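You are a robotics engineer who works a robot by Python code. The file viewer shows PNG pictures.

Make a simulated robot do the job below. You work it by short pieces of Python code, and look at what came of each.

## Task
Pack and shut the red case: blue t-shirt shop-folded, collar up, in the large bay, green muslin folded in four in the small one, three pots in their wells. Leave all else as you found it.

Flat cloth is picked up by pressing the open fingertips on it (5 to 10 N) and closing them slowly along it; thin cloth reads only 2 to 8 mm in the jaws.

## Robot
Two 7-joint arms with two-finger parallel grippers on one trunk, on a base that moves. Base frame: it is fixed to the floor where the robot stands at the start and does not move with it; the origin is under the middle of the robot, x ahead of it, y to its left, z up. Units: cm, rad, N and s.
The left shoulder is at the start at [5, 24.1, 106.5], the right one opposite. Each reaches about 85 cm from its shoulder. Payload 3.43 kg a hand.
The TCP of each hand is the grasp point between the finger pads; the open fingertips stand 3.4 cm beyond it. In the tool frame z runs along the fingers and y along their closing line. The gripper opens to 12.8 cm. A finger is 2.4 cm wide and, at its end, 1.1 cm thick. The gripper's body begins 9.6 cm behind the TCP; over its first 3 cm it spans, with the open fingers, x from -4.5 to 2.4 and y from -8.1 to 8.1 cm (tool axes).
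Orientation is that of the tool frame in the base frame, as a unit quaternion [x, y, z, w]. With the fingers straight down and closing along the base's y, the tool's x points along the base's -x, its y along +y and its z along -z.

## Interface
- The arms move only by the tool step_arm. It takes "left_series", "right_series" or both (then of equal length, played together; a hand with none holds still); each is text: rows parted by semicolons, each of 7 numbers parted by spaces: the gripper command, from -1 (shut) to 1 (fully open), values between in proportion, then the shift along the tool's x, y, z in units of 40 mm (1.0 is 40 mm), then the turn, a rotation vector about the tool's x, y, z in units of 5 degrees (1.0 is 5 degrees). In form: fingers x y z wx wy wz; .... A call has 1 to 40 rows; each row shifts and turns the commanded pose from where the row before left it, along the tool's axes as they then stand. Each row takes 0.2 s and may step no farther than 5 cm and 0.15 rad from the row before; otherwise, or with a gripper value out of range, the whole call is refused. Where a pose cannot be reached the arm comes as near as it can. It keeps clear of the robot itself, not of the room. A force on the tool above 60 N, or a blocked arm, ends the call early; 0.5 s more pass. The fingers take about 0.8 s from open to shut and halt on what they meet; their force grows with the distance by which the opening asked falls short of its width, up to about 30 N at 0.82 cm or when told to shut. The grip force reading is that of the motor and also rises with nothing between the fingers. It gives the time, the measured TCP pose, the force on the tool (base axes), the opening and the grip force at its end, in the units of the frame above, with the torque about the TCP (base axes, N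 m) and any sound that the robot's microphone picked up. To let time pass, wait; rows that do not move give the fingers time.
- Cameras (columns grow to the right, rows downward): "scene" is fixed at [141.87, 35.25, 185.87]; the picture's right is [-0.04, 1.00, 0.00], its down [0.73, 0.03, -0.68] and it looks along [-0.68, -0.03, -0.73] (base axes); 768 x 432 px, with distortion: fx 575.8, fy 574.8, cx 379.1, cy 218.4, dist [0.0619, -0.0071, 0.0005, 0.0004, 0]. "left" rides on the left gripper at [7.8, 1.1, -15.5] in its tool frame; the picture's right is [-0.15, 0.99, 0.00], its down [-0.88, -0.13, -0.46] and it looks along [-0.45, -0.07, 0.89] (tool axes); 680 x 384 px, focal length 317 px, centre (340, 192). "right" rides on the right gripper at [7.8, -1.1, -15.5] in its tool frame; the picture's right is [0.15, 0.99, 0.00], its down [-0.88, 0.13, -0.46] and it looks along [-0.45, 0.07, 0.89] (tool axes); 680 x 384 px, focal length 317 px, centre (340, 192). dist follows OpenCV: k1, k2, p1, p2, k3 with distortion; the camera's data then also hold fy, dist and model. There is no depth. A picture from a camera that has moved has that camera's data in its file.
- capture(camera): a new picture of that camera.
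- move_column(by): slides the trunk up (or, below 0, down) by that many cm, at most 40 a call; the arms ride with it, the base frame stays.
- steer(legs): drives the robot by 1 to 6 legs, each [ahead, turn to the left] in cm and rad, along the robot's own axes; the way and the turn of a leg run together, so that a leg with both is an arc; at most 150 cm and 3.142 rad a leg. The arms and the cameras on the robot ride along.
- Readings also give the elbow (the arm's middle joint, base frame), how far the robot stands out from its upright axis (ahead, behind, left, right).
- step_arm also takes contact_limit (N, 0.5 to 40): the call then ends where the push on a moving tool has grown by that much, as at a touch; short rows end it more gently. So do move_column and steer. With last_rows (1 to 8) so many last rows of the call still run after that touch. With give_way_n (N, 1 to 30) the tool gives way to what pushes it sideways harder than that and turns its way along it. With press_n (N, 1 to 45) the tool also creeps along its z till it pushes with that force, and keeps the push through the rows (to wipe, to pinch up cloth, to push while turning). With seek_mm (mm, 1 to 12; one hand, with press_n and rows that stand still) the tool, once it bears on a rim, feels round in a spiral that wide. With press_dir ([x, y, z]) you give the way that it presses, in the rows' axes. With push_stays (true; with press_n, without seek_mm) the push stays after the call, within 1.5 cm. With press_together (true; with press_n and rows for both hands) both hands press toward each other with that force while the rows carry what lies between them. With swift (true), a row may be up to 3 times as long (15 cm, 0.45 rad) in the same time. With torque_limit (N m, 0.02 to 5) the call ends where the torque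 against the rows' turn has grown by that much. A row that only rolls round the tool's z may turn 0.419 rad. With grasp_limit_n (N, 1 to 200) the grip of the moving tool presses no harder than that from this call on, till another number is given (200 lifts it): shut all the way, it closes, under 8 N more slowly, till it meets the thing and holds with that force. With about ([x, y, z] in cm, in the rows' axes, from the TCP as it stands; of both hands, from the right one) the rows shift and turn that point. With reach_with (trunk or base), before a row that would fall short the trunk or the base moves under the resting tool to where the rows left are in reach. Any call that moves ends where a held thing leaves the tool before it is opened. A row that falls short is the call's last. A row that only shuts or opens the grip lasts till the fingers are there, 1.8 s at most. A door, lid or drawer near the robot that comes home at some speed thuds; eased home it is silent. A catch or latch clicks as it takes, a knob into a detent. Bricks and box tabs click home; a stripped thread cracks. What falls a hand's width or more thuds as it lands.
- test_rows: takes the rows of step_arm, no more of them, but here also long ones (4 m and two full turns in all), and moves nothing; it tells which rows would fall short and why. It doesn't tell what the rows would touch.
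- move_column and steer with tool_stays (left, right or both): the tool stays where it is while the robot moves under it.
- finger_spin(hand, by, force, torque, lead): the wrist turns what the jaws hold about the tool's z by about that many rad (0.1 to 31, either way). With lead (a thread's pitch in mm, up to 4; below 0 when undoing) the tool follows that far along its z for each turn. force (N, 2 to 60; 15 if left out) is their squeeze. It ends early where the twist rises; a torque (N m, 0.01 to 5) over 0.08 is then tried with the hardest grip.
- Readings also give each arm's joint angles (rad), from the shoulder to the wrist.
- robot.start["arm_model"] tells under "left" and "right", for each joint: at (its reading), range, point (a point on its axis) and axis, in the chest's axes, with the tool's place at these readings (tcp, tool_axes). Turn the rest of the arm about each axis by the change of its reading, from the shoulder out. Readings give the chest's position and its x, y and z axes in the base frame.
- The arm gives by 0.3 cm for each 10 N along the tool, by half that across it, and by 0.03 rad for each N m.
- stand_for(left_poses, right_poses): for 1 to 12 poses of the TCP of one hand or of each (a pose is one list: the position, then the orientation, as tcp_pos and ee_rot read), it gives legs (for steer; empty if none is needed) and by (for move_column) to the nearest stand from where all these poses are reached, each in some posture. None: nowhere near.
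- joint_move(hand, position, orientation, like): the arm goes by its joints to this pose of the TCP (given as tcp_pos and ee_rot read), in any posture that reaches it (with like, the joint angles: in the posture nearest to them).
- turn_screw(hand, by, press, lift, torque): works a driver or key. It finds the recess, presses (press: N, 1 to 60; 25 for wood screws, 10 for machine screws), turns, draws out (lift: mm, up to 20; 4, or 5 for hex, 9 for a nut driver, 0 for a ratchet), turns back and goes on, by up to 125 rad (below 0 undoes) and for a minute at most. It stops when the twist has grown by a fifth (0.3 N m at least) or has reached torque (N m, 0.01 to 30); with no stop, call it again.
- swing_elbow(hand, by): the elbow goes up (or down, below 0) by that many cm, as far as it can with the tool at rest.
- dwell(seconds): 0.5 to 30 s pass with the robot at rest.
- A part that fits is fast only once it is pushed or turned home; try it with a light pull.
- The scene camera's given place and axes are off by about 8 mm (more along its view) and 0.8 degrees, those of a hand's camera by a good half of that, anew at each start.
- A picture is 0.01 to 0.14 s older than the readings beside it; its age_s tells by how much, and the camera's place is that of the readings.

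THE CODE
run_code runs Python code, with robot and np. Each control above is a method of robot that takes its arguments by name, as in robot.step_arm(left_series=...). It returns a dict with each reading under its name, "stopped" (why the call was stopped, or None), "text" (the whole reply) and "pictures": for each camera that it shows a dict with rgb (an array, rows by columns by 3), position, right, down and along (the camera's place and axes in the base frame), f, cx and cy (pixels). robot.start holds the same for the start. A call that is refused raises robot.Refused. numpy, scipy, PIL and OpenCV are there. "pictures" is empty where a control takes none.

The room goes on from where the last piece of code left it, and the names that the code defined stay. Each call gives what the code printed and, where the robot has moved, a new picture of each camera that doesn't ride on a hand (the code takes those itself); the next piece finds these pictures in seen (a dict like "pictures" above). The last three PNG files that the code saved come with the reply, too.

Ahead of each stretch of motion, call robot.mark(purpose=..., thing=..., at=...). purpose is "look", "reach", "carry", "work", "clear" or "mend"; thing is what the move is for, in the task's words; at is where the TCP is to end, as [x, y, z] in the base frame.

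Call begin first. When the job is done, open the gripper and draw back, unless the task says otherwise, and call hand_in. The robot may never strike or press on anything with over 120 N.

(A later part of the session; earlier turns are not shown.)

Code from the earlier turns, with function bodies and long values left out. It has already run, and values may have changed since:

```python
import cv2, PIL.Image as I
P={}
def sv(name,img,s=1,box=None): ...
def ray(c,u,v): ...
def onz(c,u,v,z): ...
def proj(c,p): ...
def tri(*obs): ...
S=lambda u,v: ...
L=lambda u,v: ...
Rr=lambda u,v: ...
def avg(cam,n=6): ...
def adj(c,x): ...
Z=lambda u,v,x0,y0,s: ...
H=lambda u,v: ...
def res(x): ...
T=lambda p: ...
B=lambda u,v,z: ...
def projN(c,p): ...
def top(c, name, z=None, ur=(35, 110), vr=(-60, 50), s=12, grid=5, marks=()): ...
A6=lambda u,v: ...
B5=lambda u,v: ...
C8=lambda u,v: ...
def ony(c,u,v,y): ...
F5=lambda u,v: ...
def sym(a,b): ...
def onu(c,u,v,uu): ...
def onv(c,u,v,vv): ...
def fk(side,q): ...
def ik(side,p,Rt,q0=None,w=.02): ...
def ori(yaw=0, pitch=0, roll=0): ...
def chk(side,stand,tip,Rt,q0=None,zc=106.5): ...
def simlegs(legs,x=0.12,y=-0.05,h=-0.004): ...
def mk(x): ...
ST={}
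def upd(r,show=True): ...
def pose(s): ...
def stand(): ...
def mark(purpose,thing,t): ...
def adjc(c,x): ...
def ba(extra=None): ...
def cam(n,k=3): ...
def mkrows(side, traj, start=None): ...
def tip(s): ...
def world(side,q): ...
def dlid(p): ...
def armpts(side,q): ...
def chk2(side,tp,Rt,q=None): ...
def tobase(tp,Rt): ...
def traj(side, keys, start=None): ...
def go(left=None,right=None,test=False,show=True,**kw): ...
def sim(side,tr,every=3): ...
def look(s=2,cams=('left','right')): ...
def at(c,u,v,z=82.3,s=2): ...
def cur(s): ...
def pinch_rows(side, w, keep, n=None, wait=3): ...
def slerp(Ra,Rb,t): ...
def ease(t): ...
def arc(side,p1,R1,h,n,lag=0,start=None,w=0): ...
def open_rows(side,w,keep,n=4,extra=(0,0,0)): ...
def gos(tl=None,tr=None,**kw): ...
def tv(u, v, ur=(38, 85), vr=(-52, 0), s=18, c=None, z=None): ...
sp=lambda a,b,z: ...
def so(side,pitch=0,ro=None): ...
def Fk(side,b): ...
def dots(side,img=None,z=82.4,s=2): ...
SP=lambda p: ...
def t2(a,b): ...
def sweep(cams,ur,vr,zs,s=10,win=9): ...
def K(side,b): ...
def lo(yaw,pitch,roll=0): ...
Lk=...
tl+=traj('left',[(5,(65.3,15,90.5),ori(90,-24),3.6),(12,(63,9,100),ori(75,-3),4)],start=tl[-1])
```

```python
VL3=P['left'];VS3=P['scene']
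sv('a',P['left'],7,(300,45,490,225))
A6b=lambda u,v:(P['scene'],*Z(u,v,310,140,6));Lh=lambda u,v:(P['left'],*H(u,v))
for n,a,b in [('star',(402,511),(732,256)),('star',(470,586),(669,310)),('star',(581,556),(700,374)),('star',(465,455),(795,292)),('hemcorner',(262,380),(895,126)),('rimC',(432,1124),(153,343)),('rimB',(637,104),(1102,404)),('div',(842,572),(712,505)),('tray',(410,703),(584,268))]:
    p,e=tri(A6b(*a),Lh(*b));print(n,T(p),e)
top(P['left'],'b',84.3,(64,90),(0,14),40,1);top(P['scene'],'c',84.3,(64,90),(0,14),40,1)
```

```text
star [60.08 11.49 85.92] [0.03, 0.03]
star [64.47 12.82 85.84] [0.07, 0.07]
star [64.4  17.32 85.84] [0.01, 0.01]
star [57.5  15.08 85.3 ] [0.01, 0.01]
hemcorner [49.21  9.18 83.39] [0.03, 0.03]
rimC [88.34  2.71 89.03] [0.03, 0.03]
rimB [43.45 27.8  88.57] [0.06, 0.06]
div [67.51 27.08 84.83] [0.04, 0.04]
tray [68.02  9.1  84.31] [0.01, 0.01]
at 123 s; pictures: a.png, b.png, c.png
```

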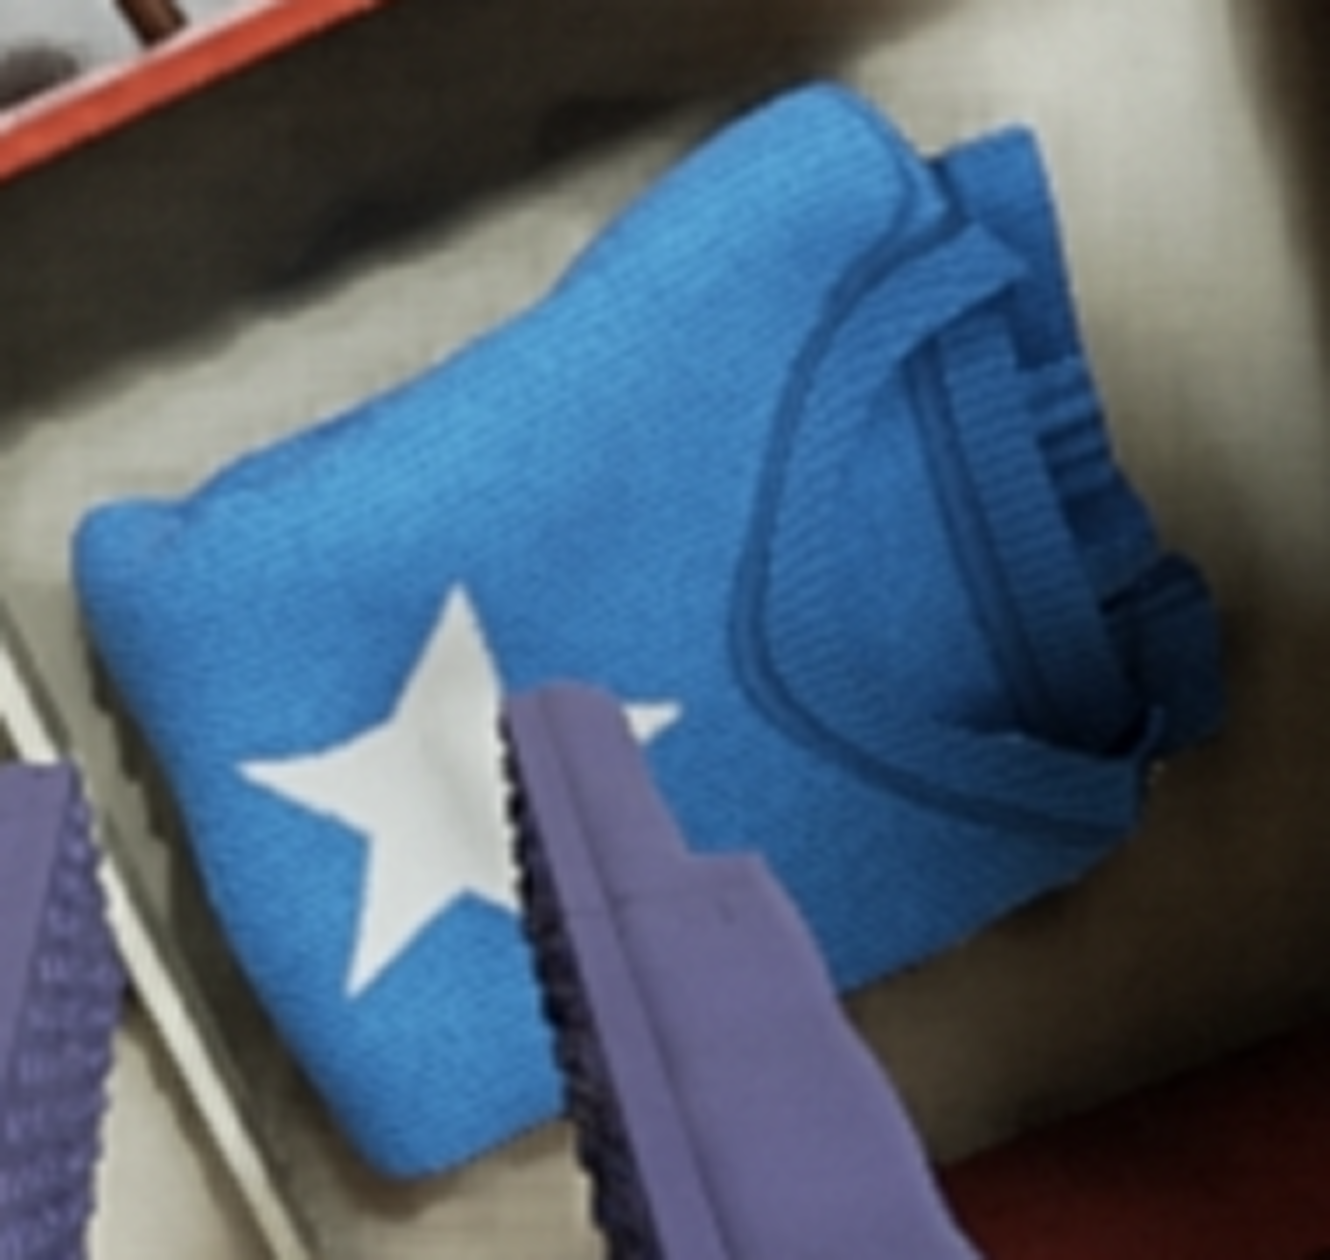

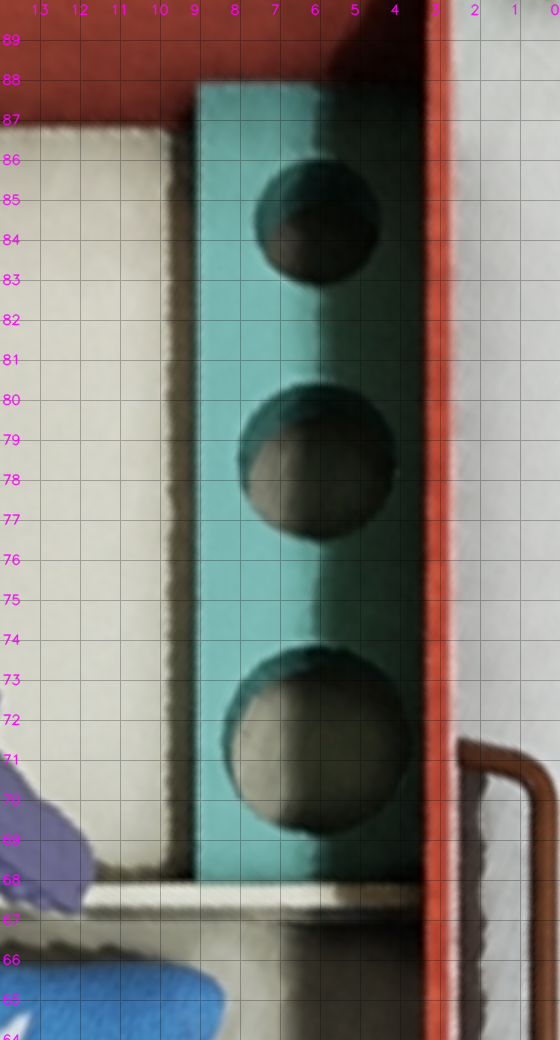

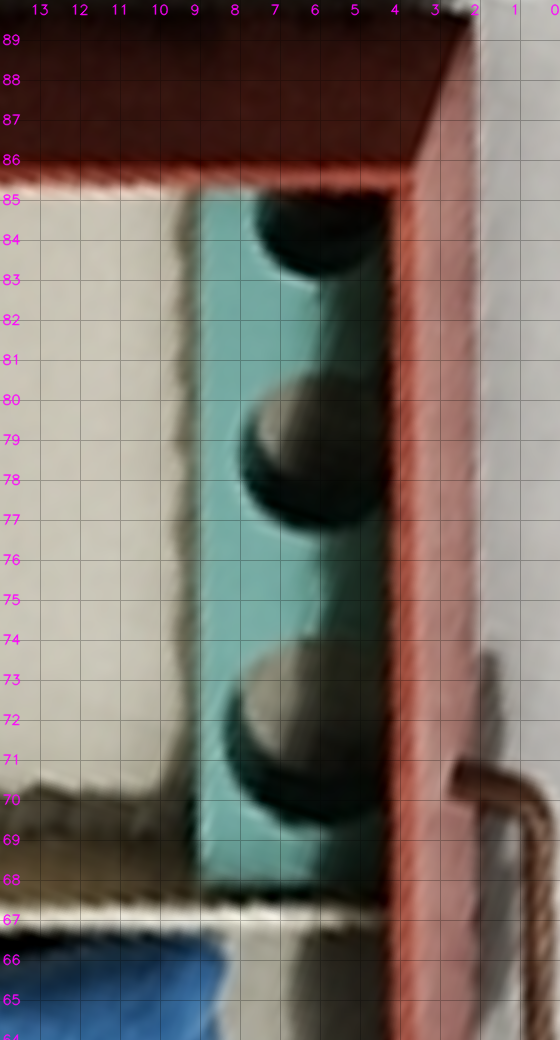

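```python
P['scene']=cam('scene',10)
im=cv2.resize(P['scene']['rgb'][328:420,266:370],None,fx=12,fy=12,interpolation=cv2.INTER_LANCZOS4)
im=(255*(im/255.)**.7).astype(np.uint8);sv('a',im)
sv('b',P['left'],8,(0,0,110,140))
```

```text
at 123 s; pictures: a.png, b.png
```

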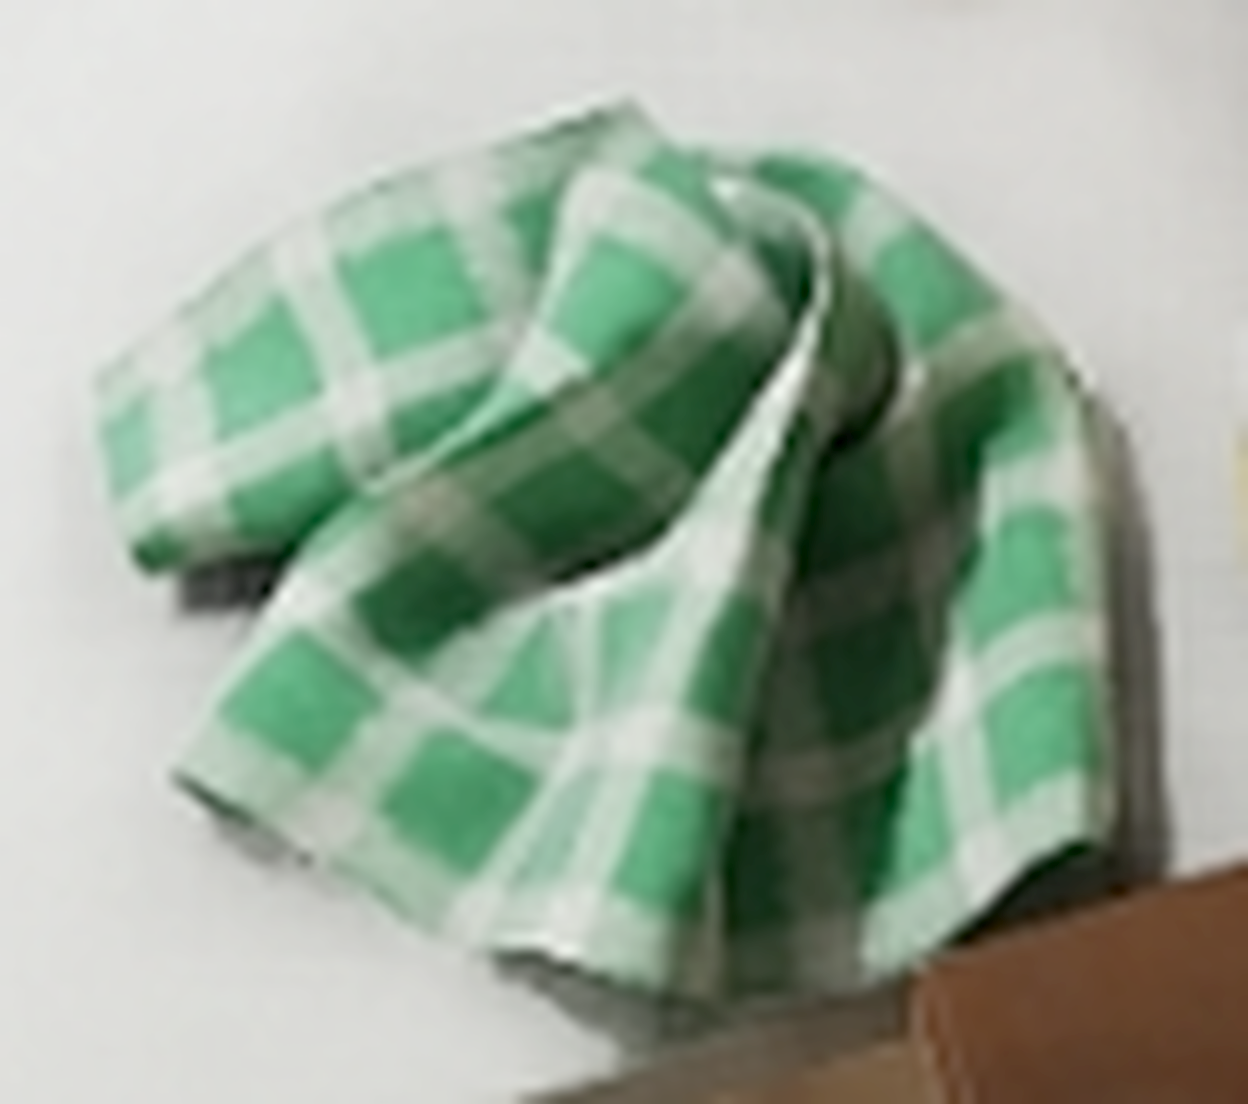

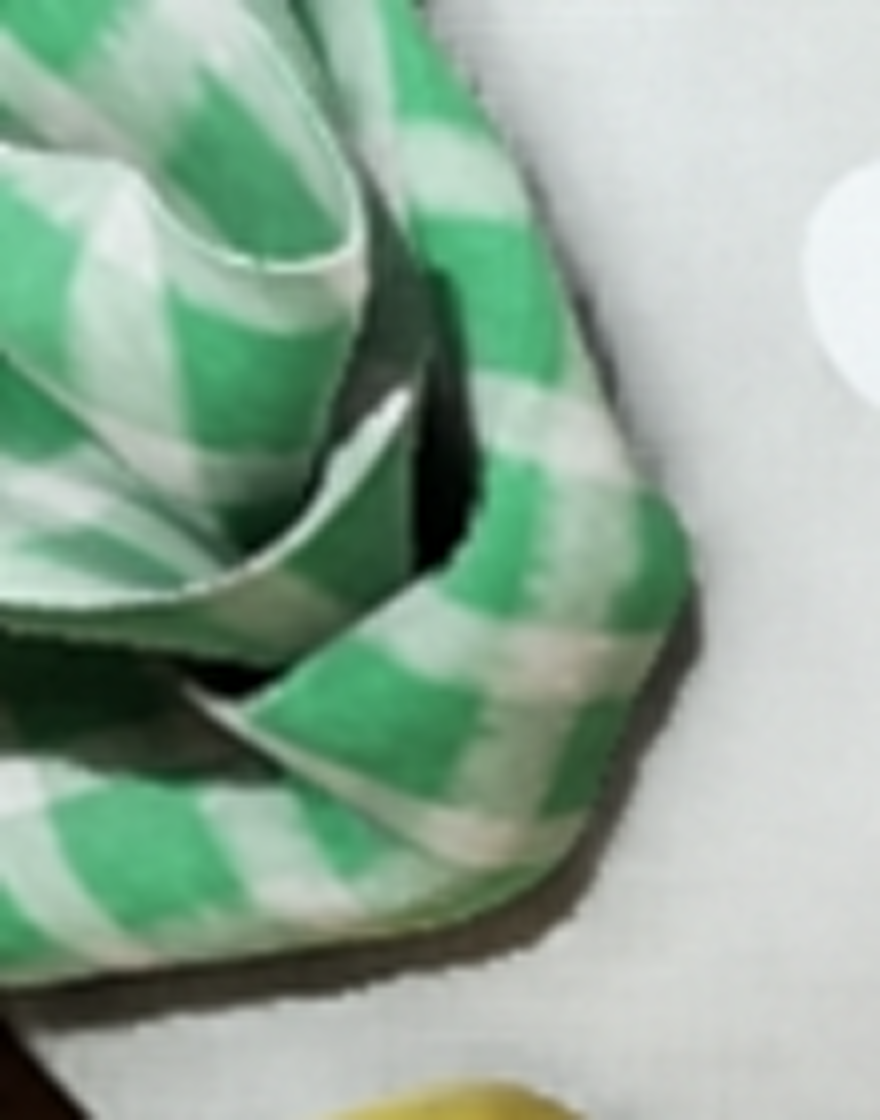

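```python
mark('reach','green muslin',(82,-24,99))
r=upd(robot.steer(legs=[[7,0]]));print(stand(),ST['chest position'])
Lk=[(7,(74,5,99.5),ori(42,3),3),(14,(80,0.5,97),ori(5,6),3)]
Rk=[(7,(72,-36,96),ori(-30,3),3),(14,(82,-23.5,95),ori(-5,6),3)]
tl=traj('left',Lk);print(sim('left',tl,7))
r=gos(tl,traj('right',Rk))
look()
```

```text
t 124.0 stopped: None
left tip [ 70.01   9.2  100.02] z [-0.06 -0.   -1.  ] w 3.85 g 0.1 F [ 1.32 -0.2  -0.9 ] q [ 2.29  0.78 -2.15  1.57 -1.04  1.59 -1.21] el [ 46.06  25.15 126.9 ]
right tip [ 63.04 -45.93  95.99] z [-0.    0.08 -1.  ] w 4.89 g 0.1 F [-1.11 -0.63  0.9 ] q [ 1.82  1.12 -1.51  2.02 -1.29  1.71 -1.23] el [ 44.3  -70.69 116.3 ]
(np.float64(23.490180665949126), np.float64(-19.75543500612097), np.float64(1.2183118052329316)) [29.27, -9.75, 112.45]
left 0 [ 70.15   9.04 100.  ] [ 2.28  0.76 -2.15  1.56 -1.05  1.58 -1.23] 0.0 [ 46.11  25.09 126.96] [15.28 18.7 ]
left 7 [74.84  4.29 99.27] [ 2.18  0.66 -2.04  1.51 -1.14  1.49 -1.8 ] 0.0 [ 49.15  22.47 126.32] [16.22 19.46]
left 13 [80.   0.5 97. ] [ 2.04  0.5  -1.98  1.32 -1.2   1.44 -2.35] 0.0 [ 53.    18.37 124.51] [17.84 21.51]
[15.28 18.7 ]
t 127.2 stopped: None
left tip [80.05  0.49 96.96] z [ 0.1   0.   -0.99] w 3.02 g 0.0 F [ 0.34 -0.78  0.1 ] q [ 2.03  0.52 -1.96  1.33 -1.22  1.45 -2.35] el [ 53.28  18.4  124.2 ]
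right tip [ 81.99 -23.47  94.98] z [ 0.1  -0.   -0.99] w 2.99 g 0.1 F [-1.31 -1.95 -0.1 ] q [ 1.74  0.15 -1.55  1.04 -1.53  1.64 -2.14] el [ 59.65 -45.91 117.8 ]
  | left joints allow a turn about the tool's z of: [0.698, -5.585]
  | right joints allow a turn about the tool's z of: [5.061, -0.873]
at 127 s; pictures: scene, left.png, right.png
```

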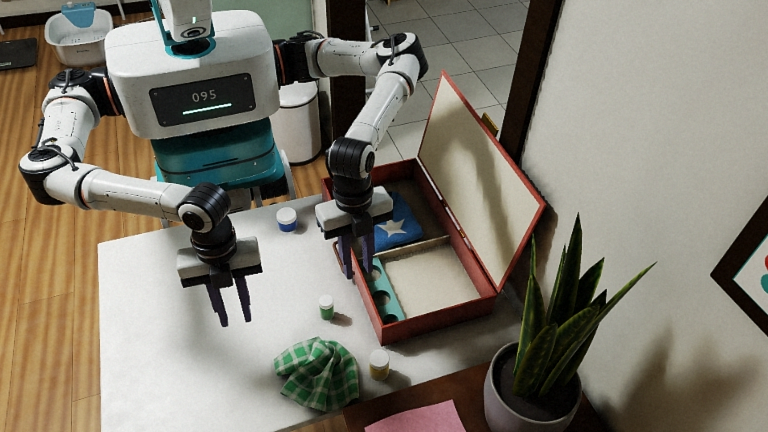

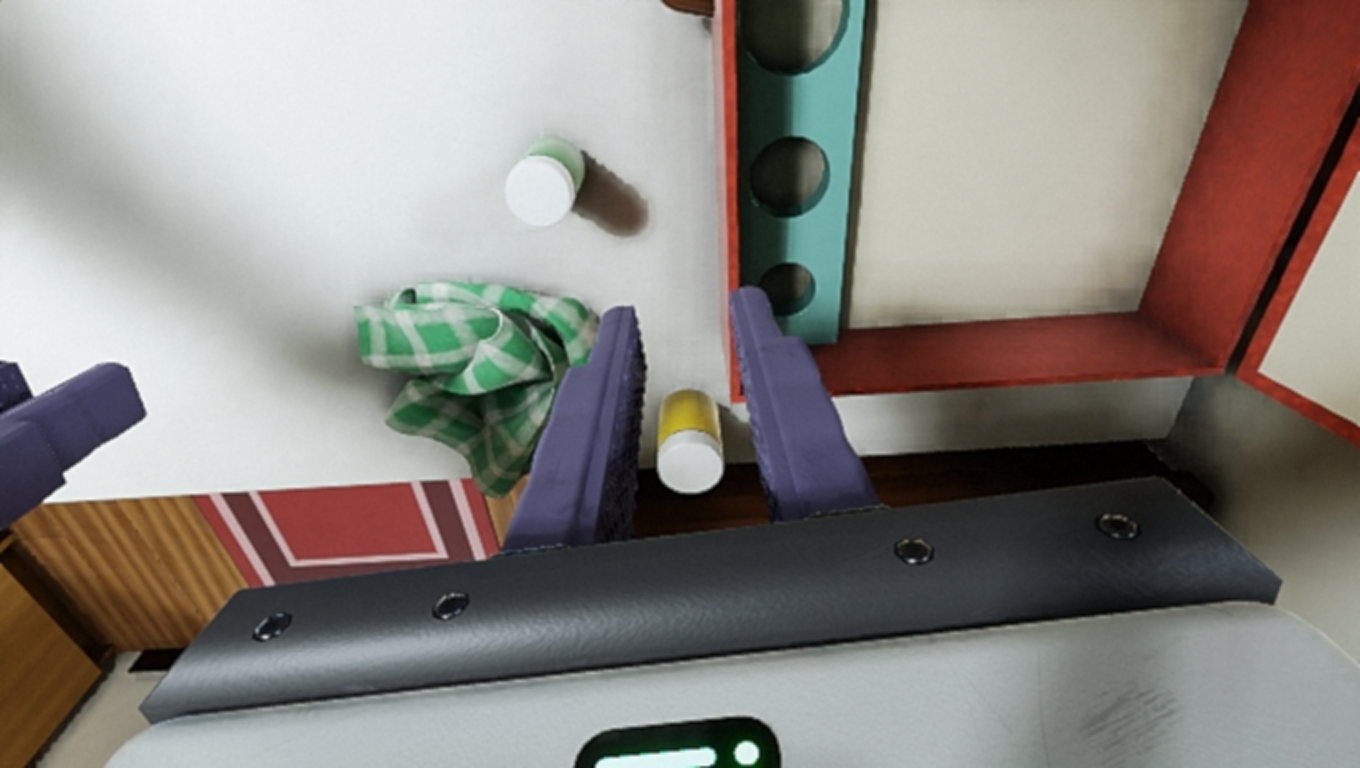

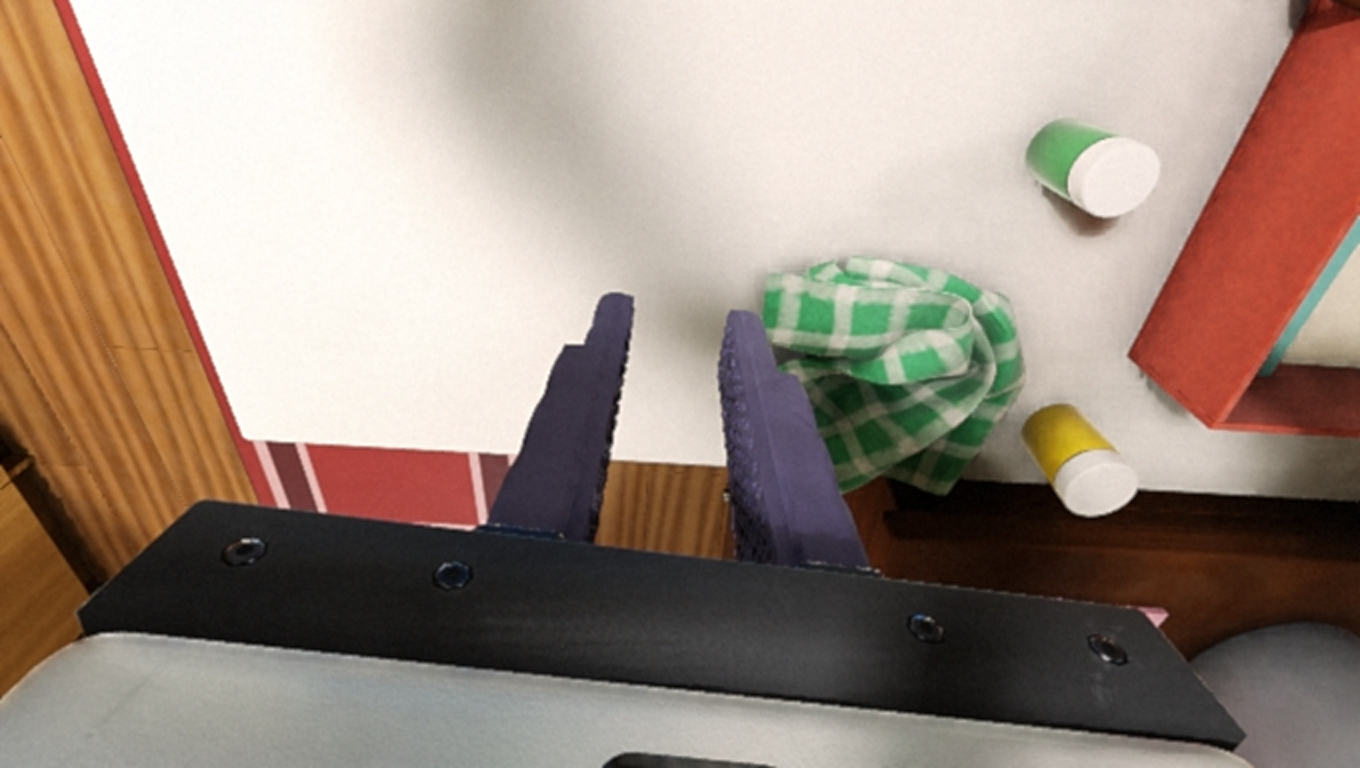

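```python
P['left']=cam('left',10);P['right']=cam('right',10);VL4,VR4=P['left'],P['right'];VS4=cam('scene',10)
def zoom(name,c,box,s,g=.8):
    im=cv2.resize(c['rgb'][box[1]:box[3],box[0]:box[2]],None,fx=s,fy=s,interpolation=cv2.INTER_LANCZOS4).astype(float)
    im=im+.8*(im-cv2.GaussianBlur(im,(0,0),s*1.0))
    sv(name,(255*(np.clip(im,0,255)/255.)**g).astype(np.uint8))
zoom('a',P['left'],(170,130,310,255),9,.7);zoom('b',P['right'],(375,120,520,255),9,1.0);zoom('c',VS4,(266,328,370,420),12,.7)
```

```text
at 127 s; pictures: a.png, b.png, c.png
```

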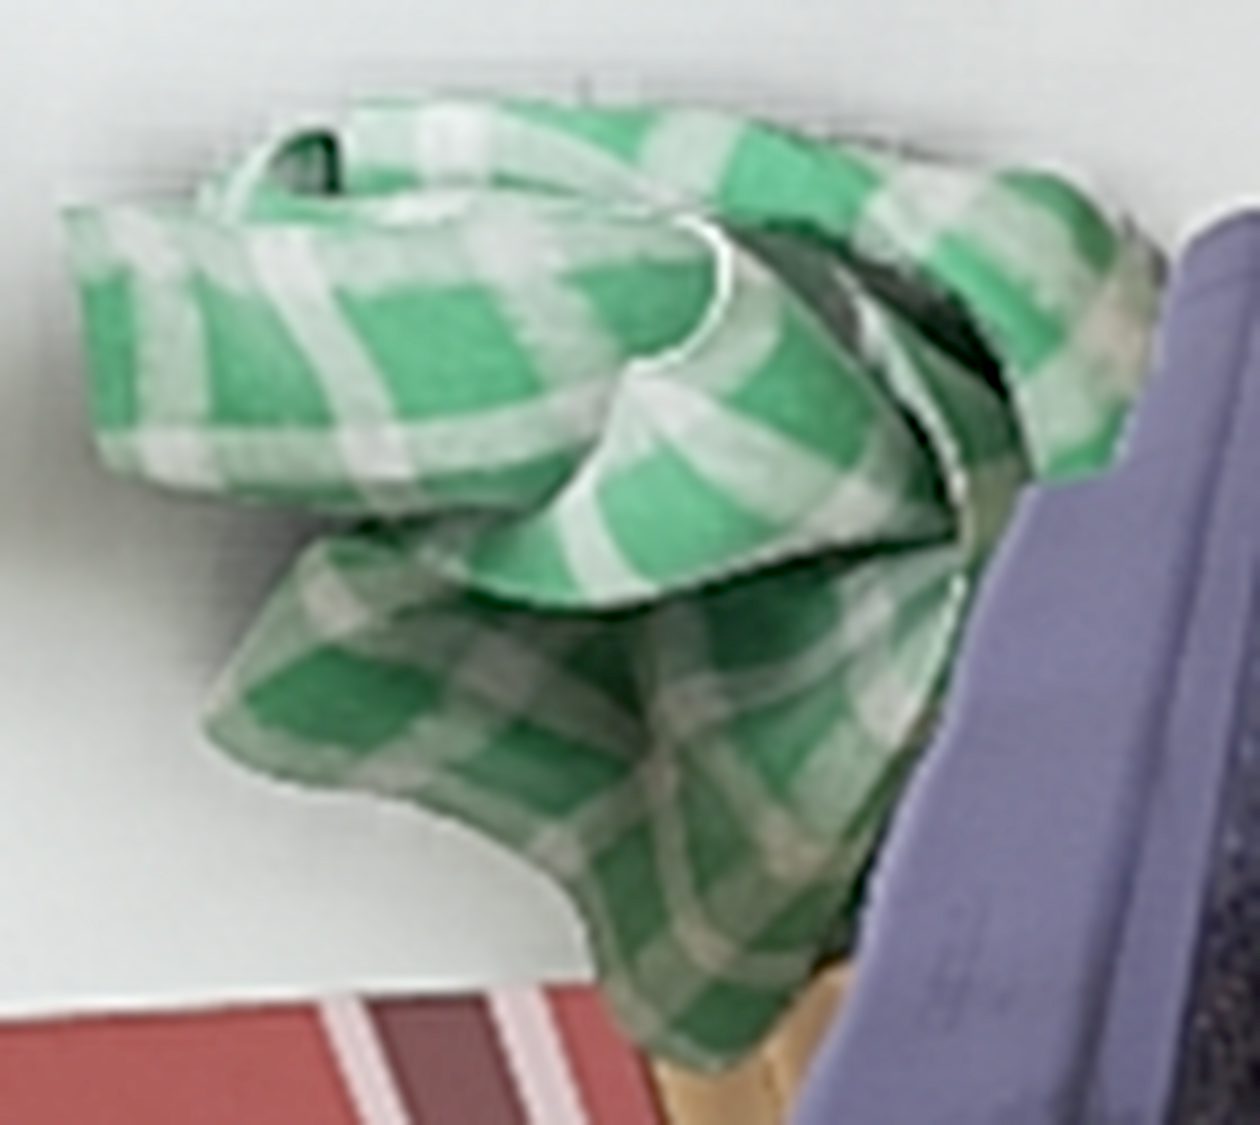

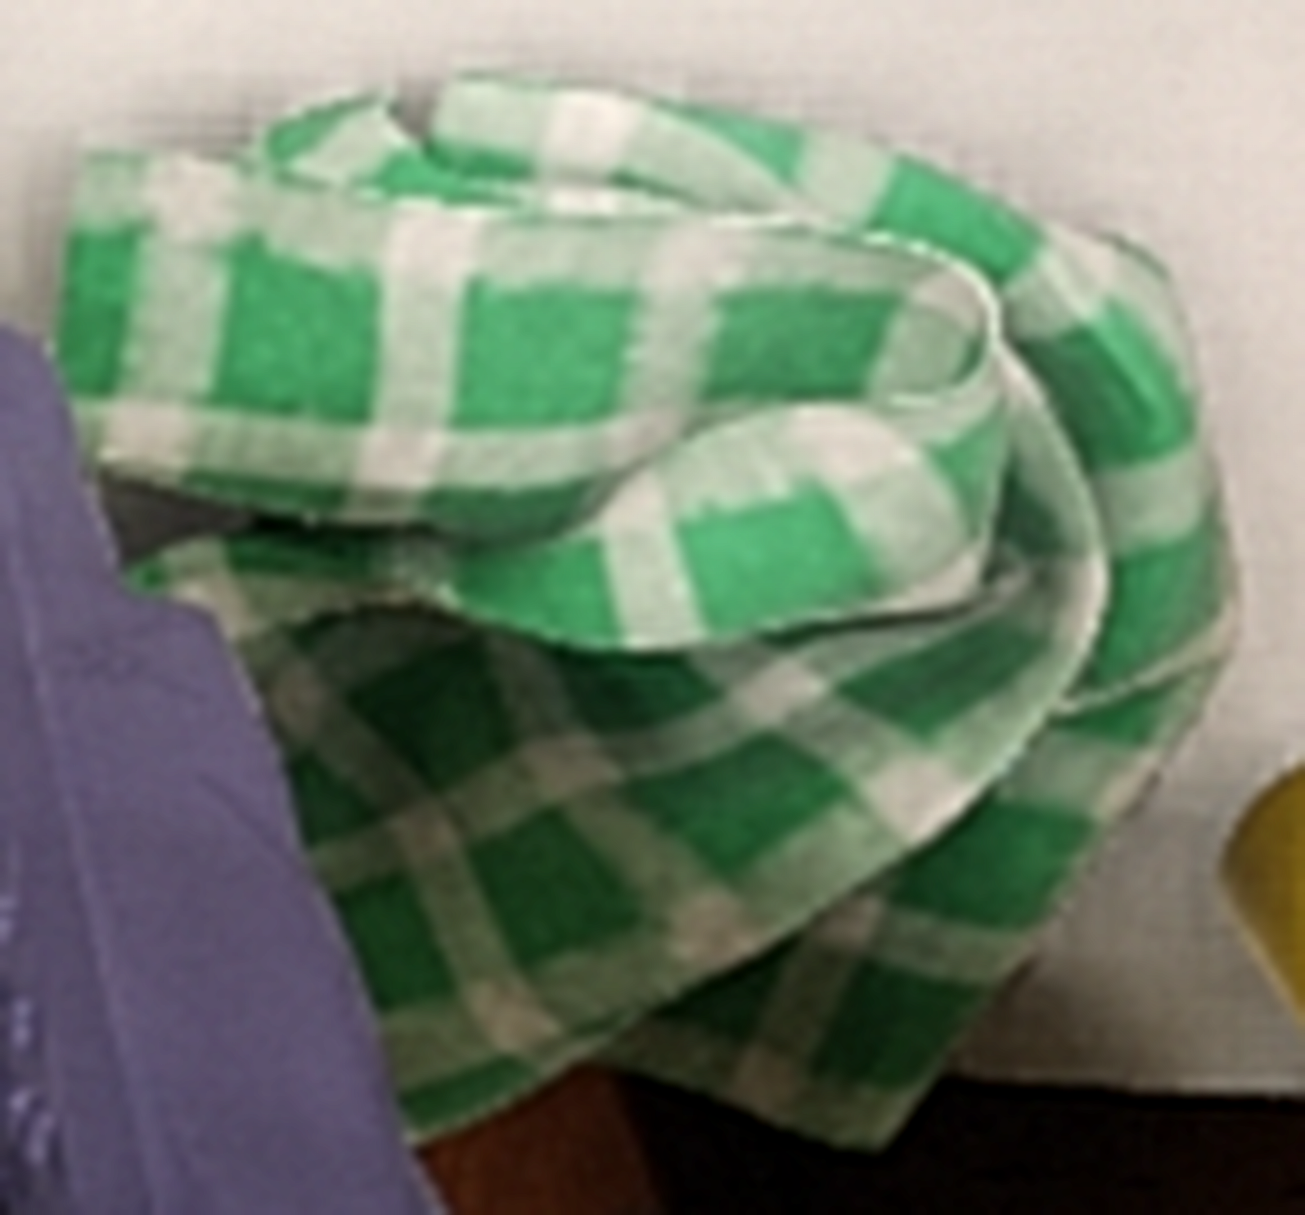

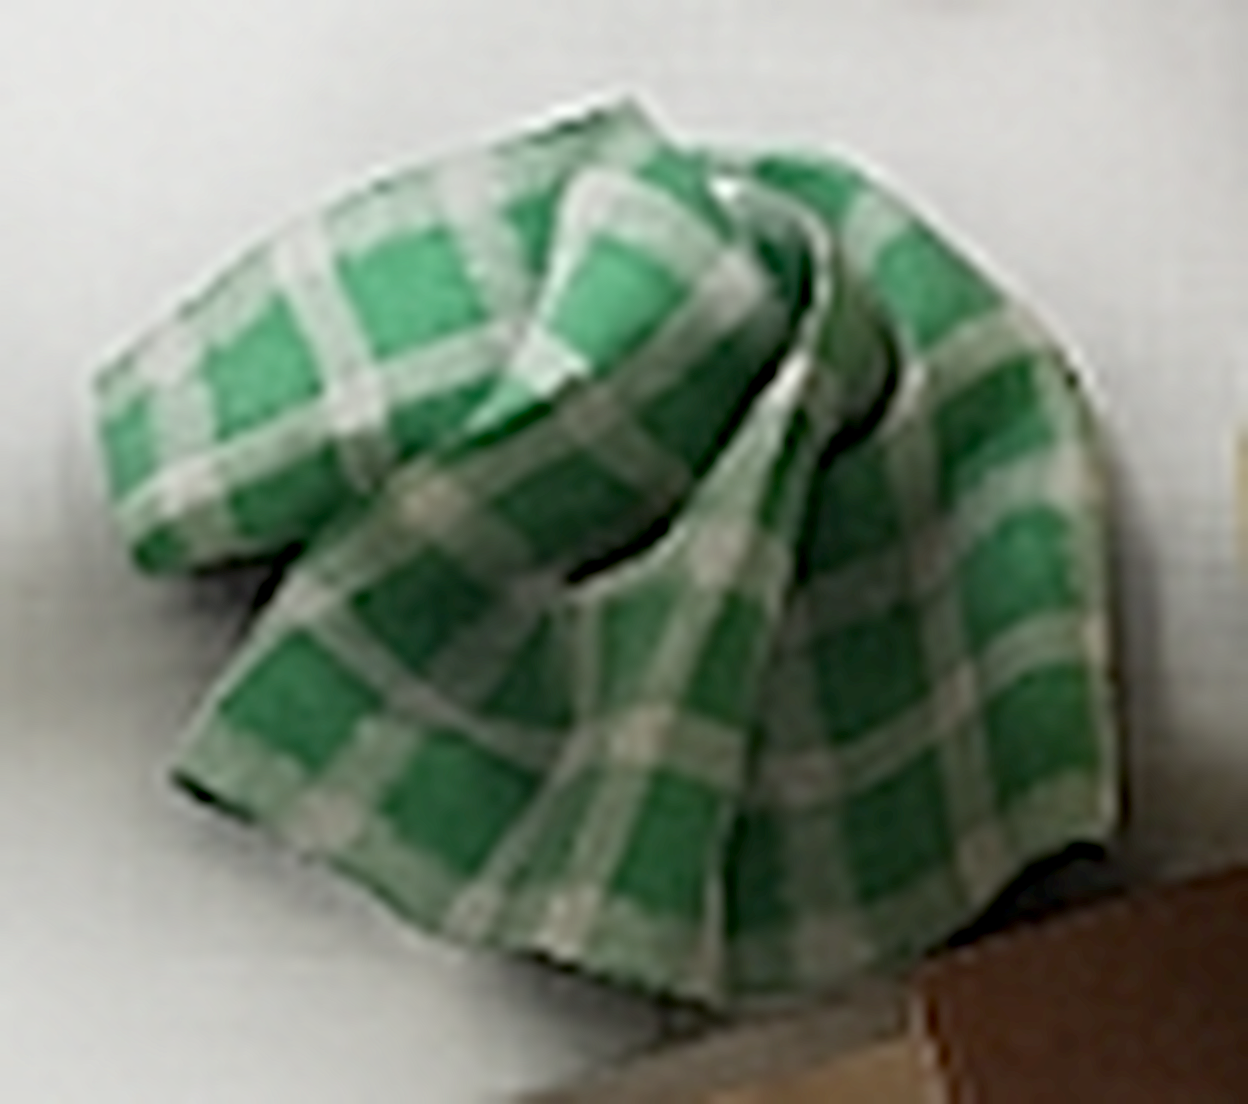

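```python
a9=lambda u,v:(VL4,*Z(u,v,170,130,9));b9=lambda u,v:(VR4,*Z(u,v,375,120,9));c12=lambda u,v:(VS4,*Z(u,v,266,328,12))
for n,obs in [('C2',[a9(60,205),b9(80,150),c12(93,383)]),('end mid',[a9(95,432),b9(55,400),c12(112,505)]),('end far',[a9(105,468),c12(145,572)]),('edge1',[a9(275,228),b9(435,205),c12(300,228)]),('x1',[a9(375,460),b9(405,455),c12(360,405)]),('C4',[a9(352,98),b9(445,78)]),('C1',[a9(205,725),c12(172,775)]),('C3',[b9(880,1145),c12(1112,835)]),('ridge end',[a9(715,1072),c12(720,1005)]),('top',[a9(630,372),c12(590,172)])]:
    p,e=tri(*obs);print(n,T(p),e)
for n,obs in [('green',[(VL4,*H(540,190)),(VR4,*H(1122,176)),(VS4,*C8(528,162))]),('yellow',[(VL4,*H(690,466)),(VR4,*H(1099,487)),(VS4,*C8(955,622))])]:
    p,e=tri(*obs);print(n,T(p),e)
print('far edge',at(VL4,250,490,82.1),at(VR4,243,438,82.1))
```

```text
C2 [ 84.7  -18.59  82.43] [0.08, 0.13, 0.09]
end mid [ 87.49 -18.69  83.42] [0.09, 0.06, 0.07]
end far [ 88.36 -18.66  82.98] [0.24, 0.24]
edge1 [ 84.24 -14.89  84.5 ] [0.07, 0.17, 0.14]
x1 [ 87.55 -14.64  84.36] [0.09, 0.09, 0.05]
C4 [ 83.69 -14.55  82.07] [0.02, 0.02]
C1 [ 92.24 -18.75  83.34] [0.06, 0.06]
C3 [98.24 -5.48 83.83] [0.2, 0.2]
ridge end [ 98.7  -12.25  84.06] [0.51, 0.51]
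top [ 85.66 -10.28  86.24] [0.11, 0.11]
green [77.58 -5.61 87.19] [0.11, 0.05, 0.07]
yellow [93.72  0.25 87.67] [0.04, 0.1, 0.08]
far edge [ 98.27 -30.66  82.1 ] [ 98.23 -50.22  82.1 ]
at 127 s; pictures: none, as the robot has not moved
```

```python
mark('reach','green muslin',(85.6,-17.4,89.5))
Lk=[(9,(82,-7,96),ori(45,3,-8),3),(18,(85.5,-18.4,86.5),ori(90,0,-20),2.9)]
Rk=[(9,(81,-34,94),ori(-45,3,22),5),(18,(80,-37,91),ori(-90,0,50),6)]
tl=traj('left',Lk);print(sim('left',tl,9))
r=gos(tl,traj('right',Rk))
look();dots('left',z=82.6)
uv=proj(P['right'],B(86,-17,83)).astype(int);zoom('c',P['right'],(uv[0]-70,max(uv[1]-50,0),uv[0]+70,uv[1]+50),8,1)
```

```text
left 0 [80.09  0.34 96.94] [ 2.03  0.5  -1.96  1.31 -1.21  1.45 -2.34] 0.0 [ 53.26  18.25 124.2 ] [17.74 21.67]
left 9 [82.34 -8.18 95.52] [ 1.94  0.31 -1.96  1.06 -1.03  1.39 -1.62] 0.0 [ 56.1   12.83 122.76] [21.65 31.83]
left 17 [ 85.5 -18.4  86.5] [ 1.68  0.04 -1.96  0.65 -0.88  1.26 -1.1 ] 0.0 [ 58.95   4.56 115.23] [27.5  40.58]
[17.74 21.67]
t 131.3 stopped: None
left tip [ 85.54 -18.4   86.58] z [ 0.   -0.34 -0.94] w 3.02 g 0.1 F [ 0.47 -0.72 -1.4 ] q [ 1.69  0.06 -1.95  0.68 -0.89  1.26 -1.09] el [ 59.14   4.99 115.3 ]
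right tip [ 80.11 -37.07  91.02] z [ 0.    0.77 -0.64] w 6.08 g 0.1 F [-0.31 -2.67  1.3 ] q [ 1.33  0.84 -1.29  1.17 -0.91  1.35 -1.34] el [ 51.03 -65.4  107.8 ]
  | left joints allow a turn about the tool's z of: [1.92, -4.189]
  | right joints allow a turn about the tool's z of: [4.712, -1.745]
at 131 s; pictures: scene, right.png, left.png, c.png
```

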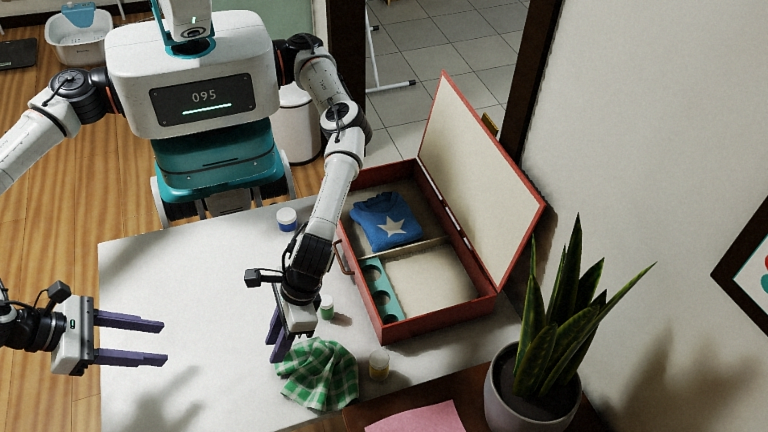

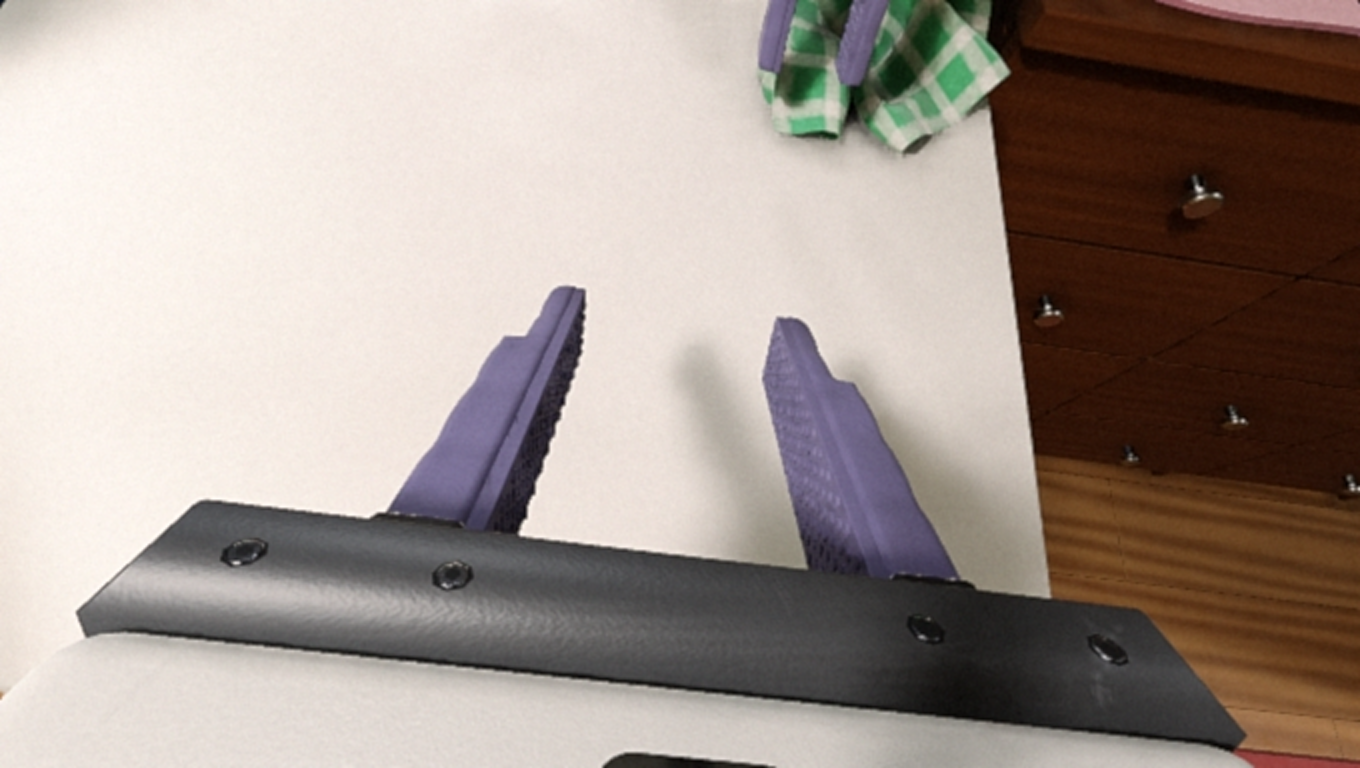

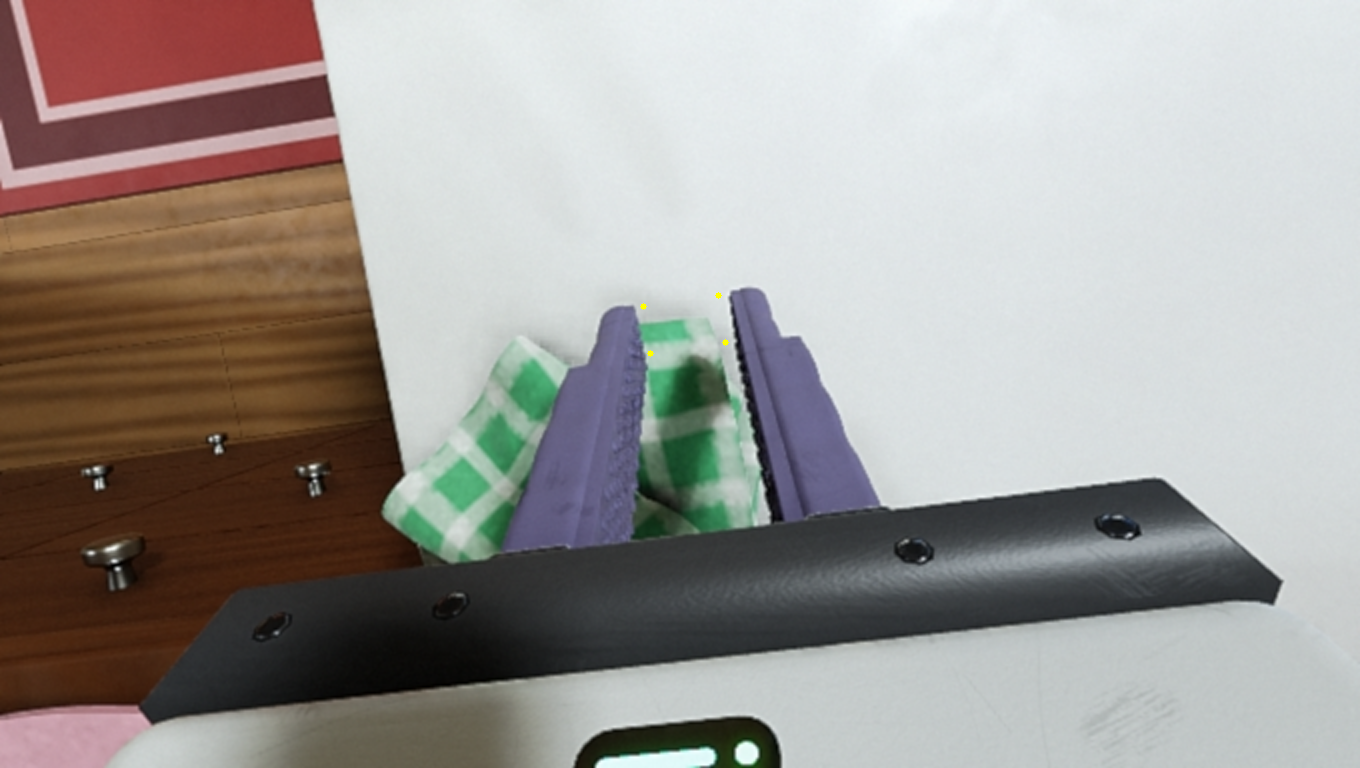

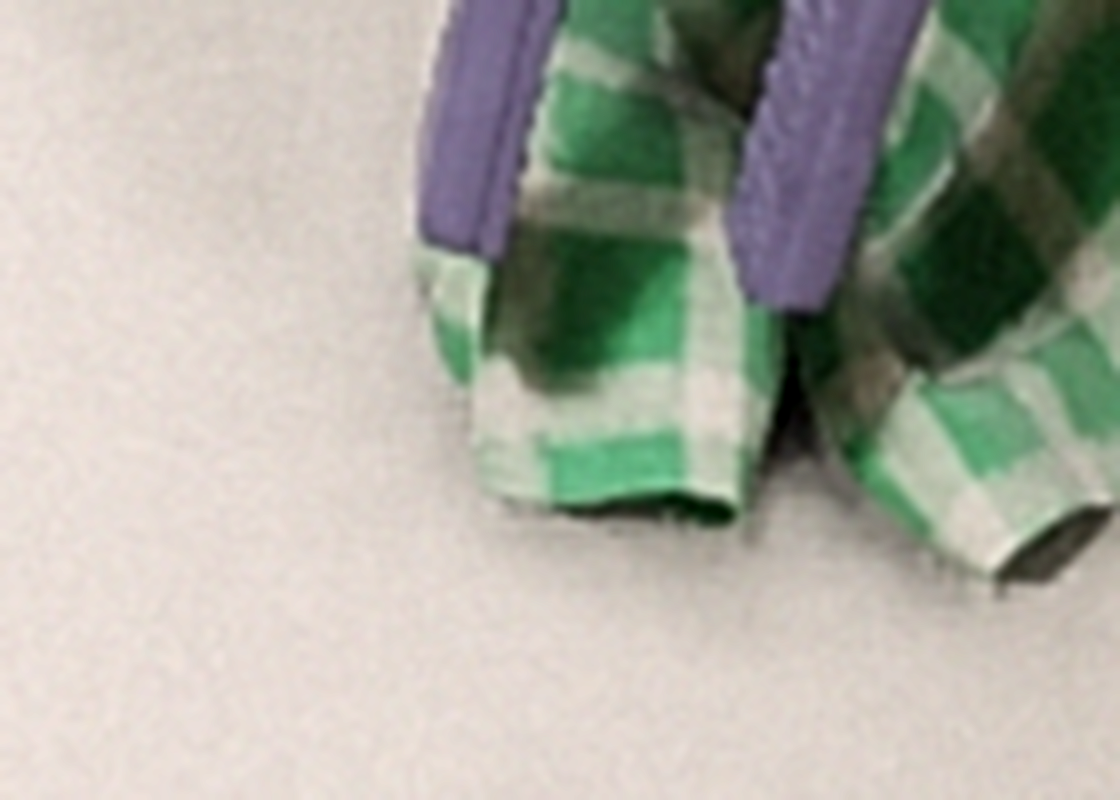

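```python
r=gos(traj('left',[(6,(85.45,-18.25,83.0),ori(90,1,-20),2.6)]),None,show=False)
mark('reach','green muslin',(86.5,-17.1,85.7))
pd=[-float(np.sin(np.radians(20))),0,float(np.cos(np.radians(20)))]
r=go(pinch_rows('left',2.6,-1,6,2),None,press_n=6,press_dir=pd)
look(cams=['left']);P['right']=cam('right');uv=proj(P['right'],B(86,-17,83)).astype(int);zoom('c',P['right'],(uv[0]-70,max(uv[1]-50,0),uv[0]+70,uv[1]+50),8,1)
```

```text
t 139.9 stopped: None
left tip [ 86.54 -18.27  82.57] z [ 0.02 -0.35 -0.94] w 0.21 g 4.6 F [-1.    0.18  6.3 ] q [ 1.6   0.03 -1.95  0.59 -0.92  1.21 -1.15] el [ 59.27   3.98 112.7 ]
right tip [ 80.02 -37.05  91.07] z [-0.    0.77 -0.64] w 6.08 g 0.1 F [ 0.23 -2.67  1.  ] q [ 1.33  0.84 -1.29  1.17 -0.91  1.35 -1.34] el [ 51.03 -65.4  107.8 ]
  | left joints allow a turn about the tool's z of: [1.92, -4.189]
at 140 s; pictures: scene, left.png, c.png
```

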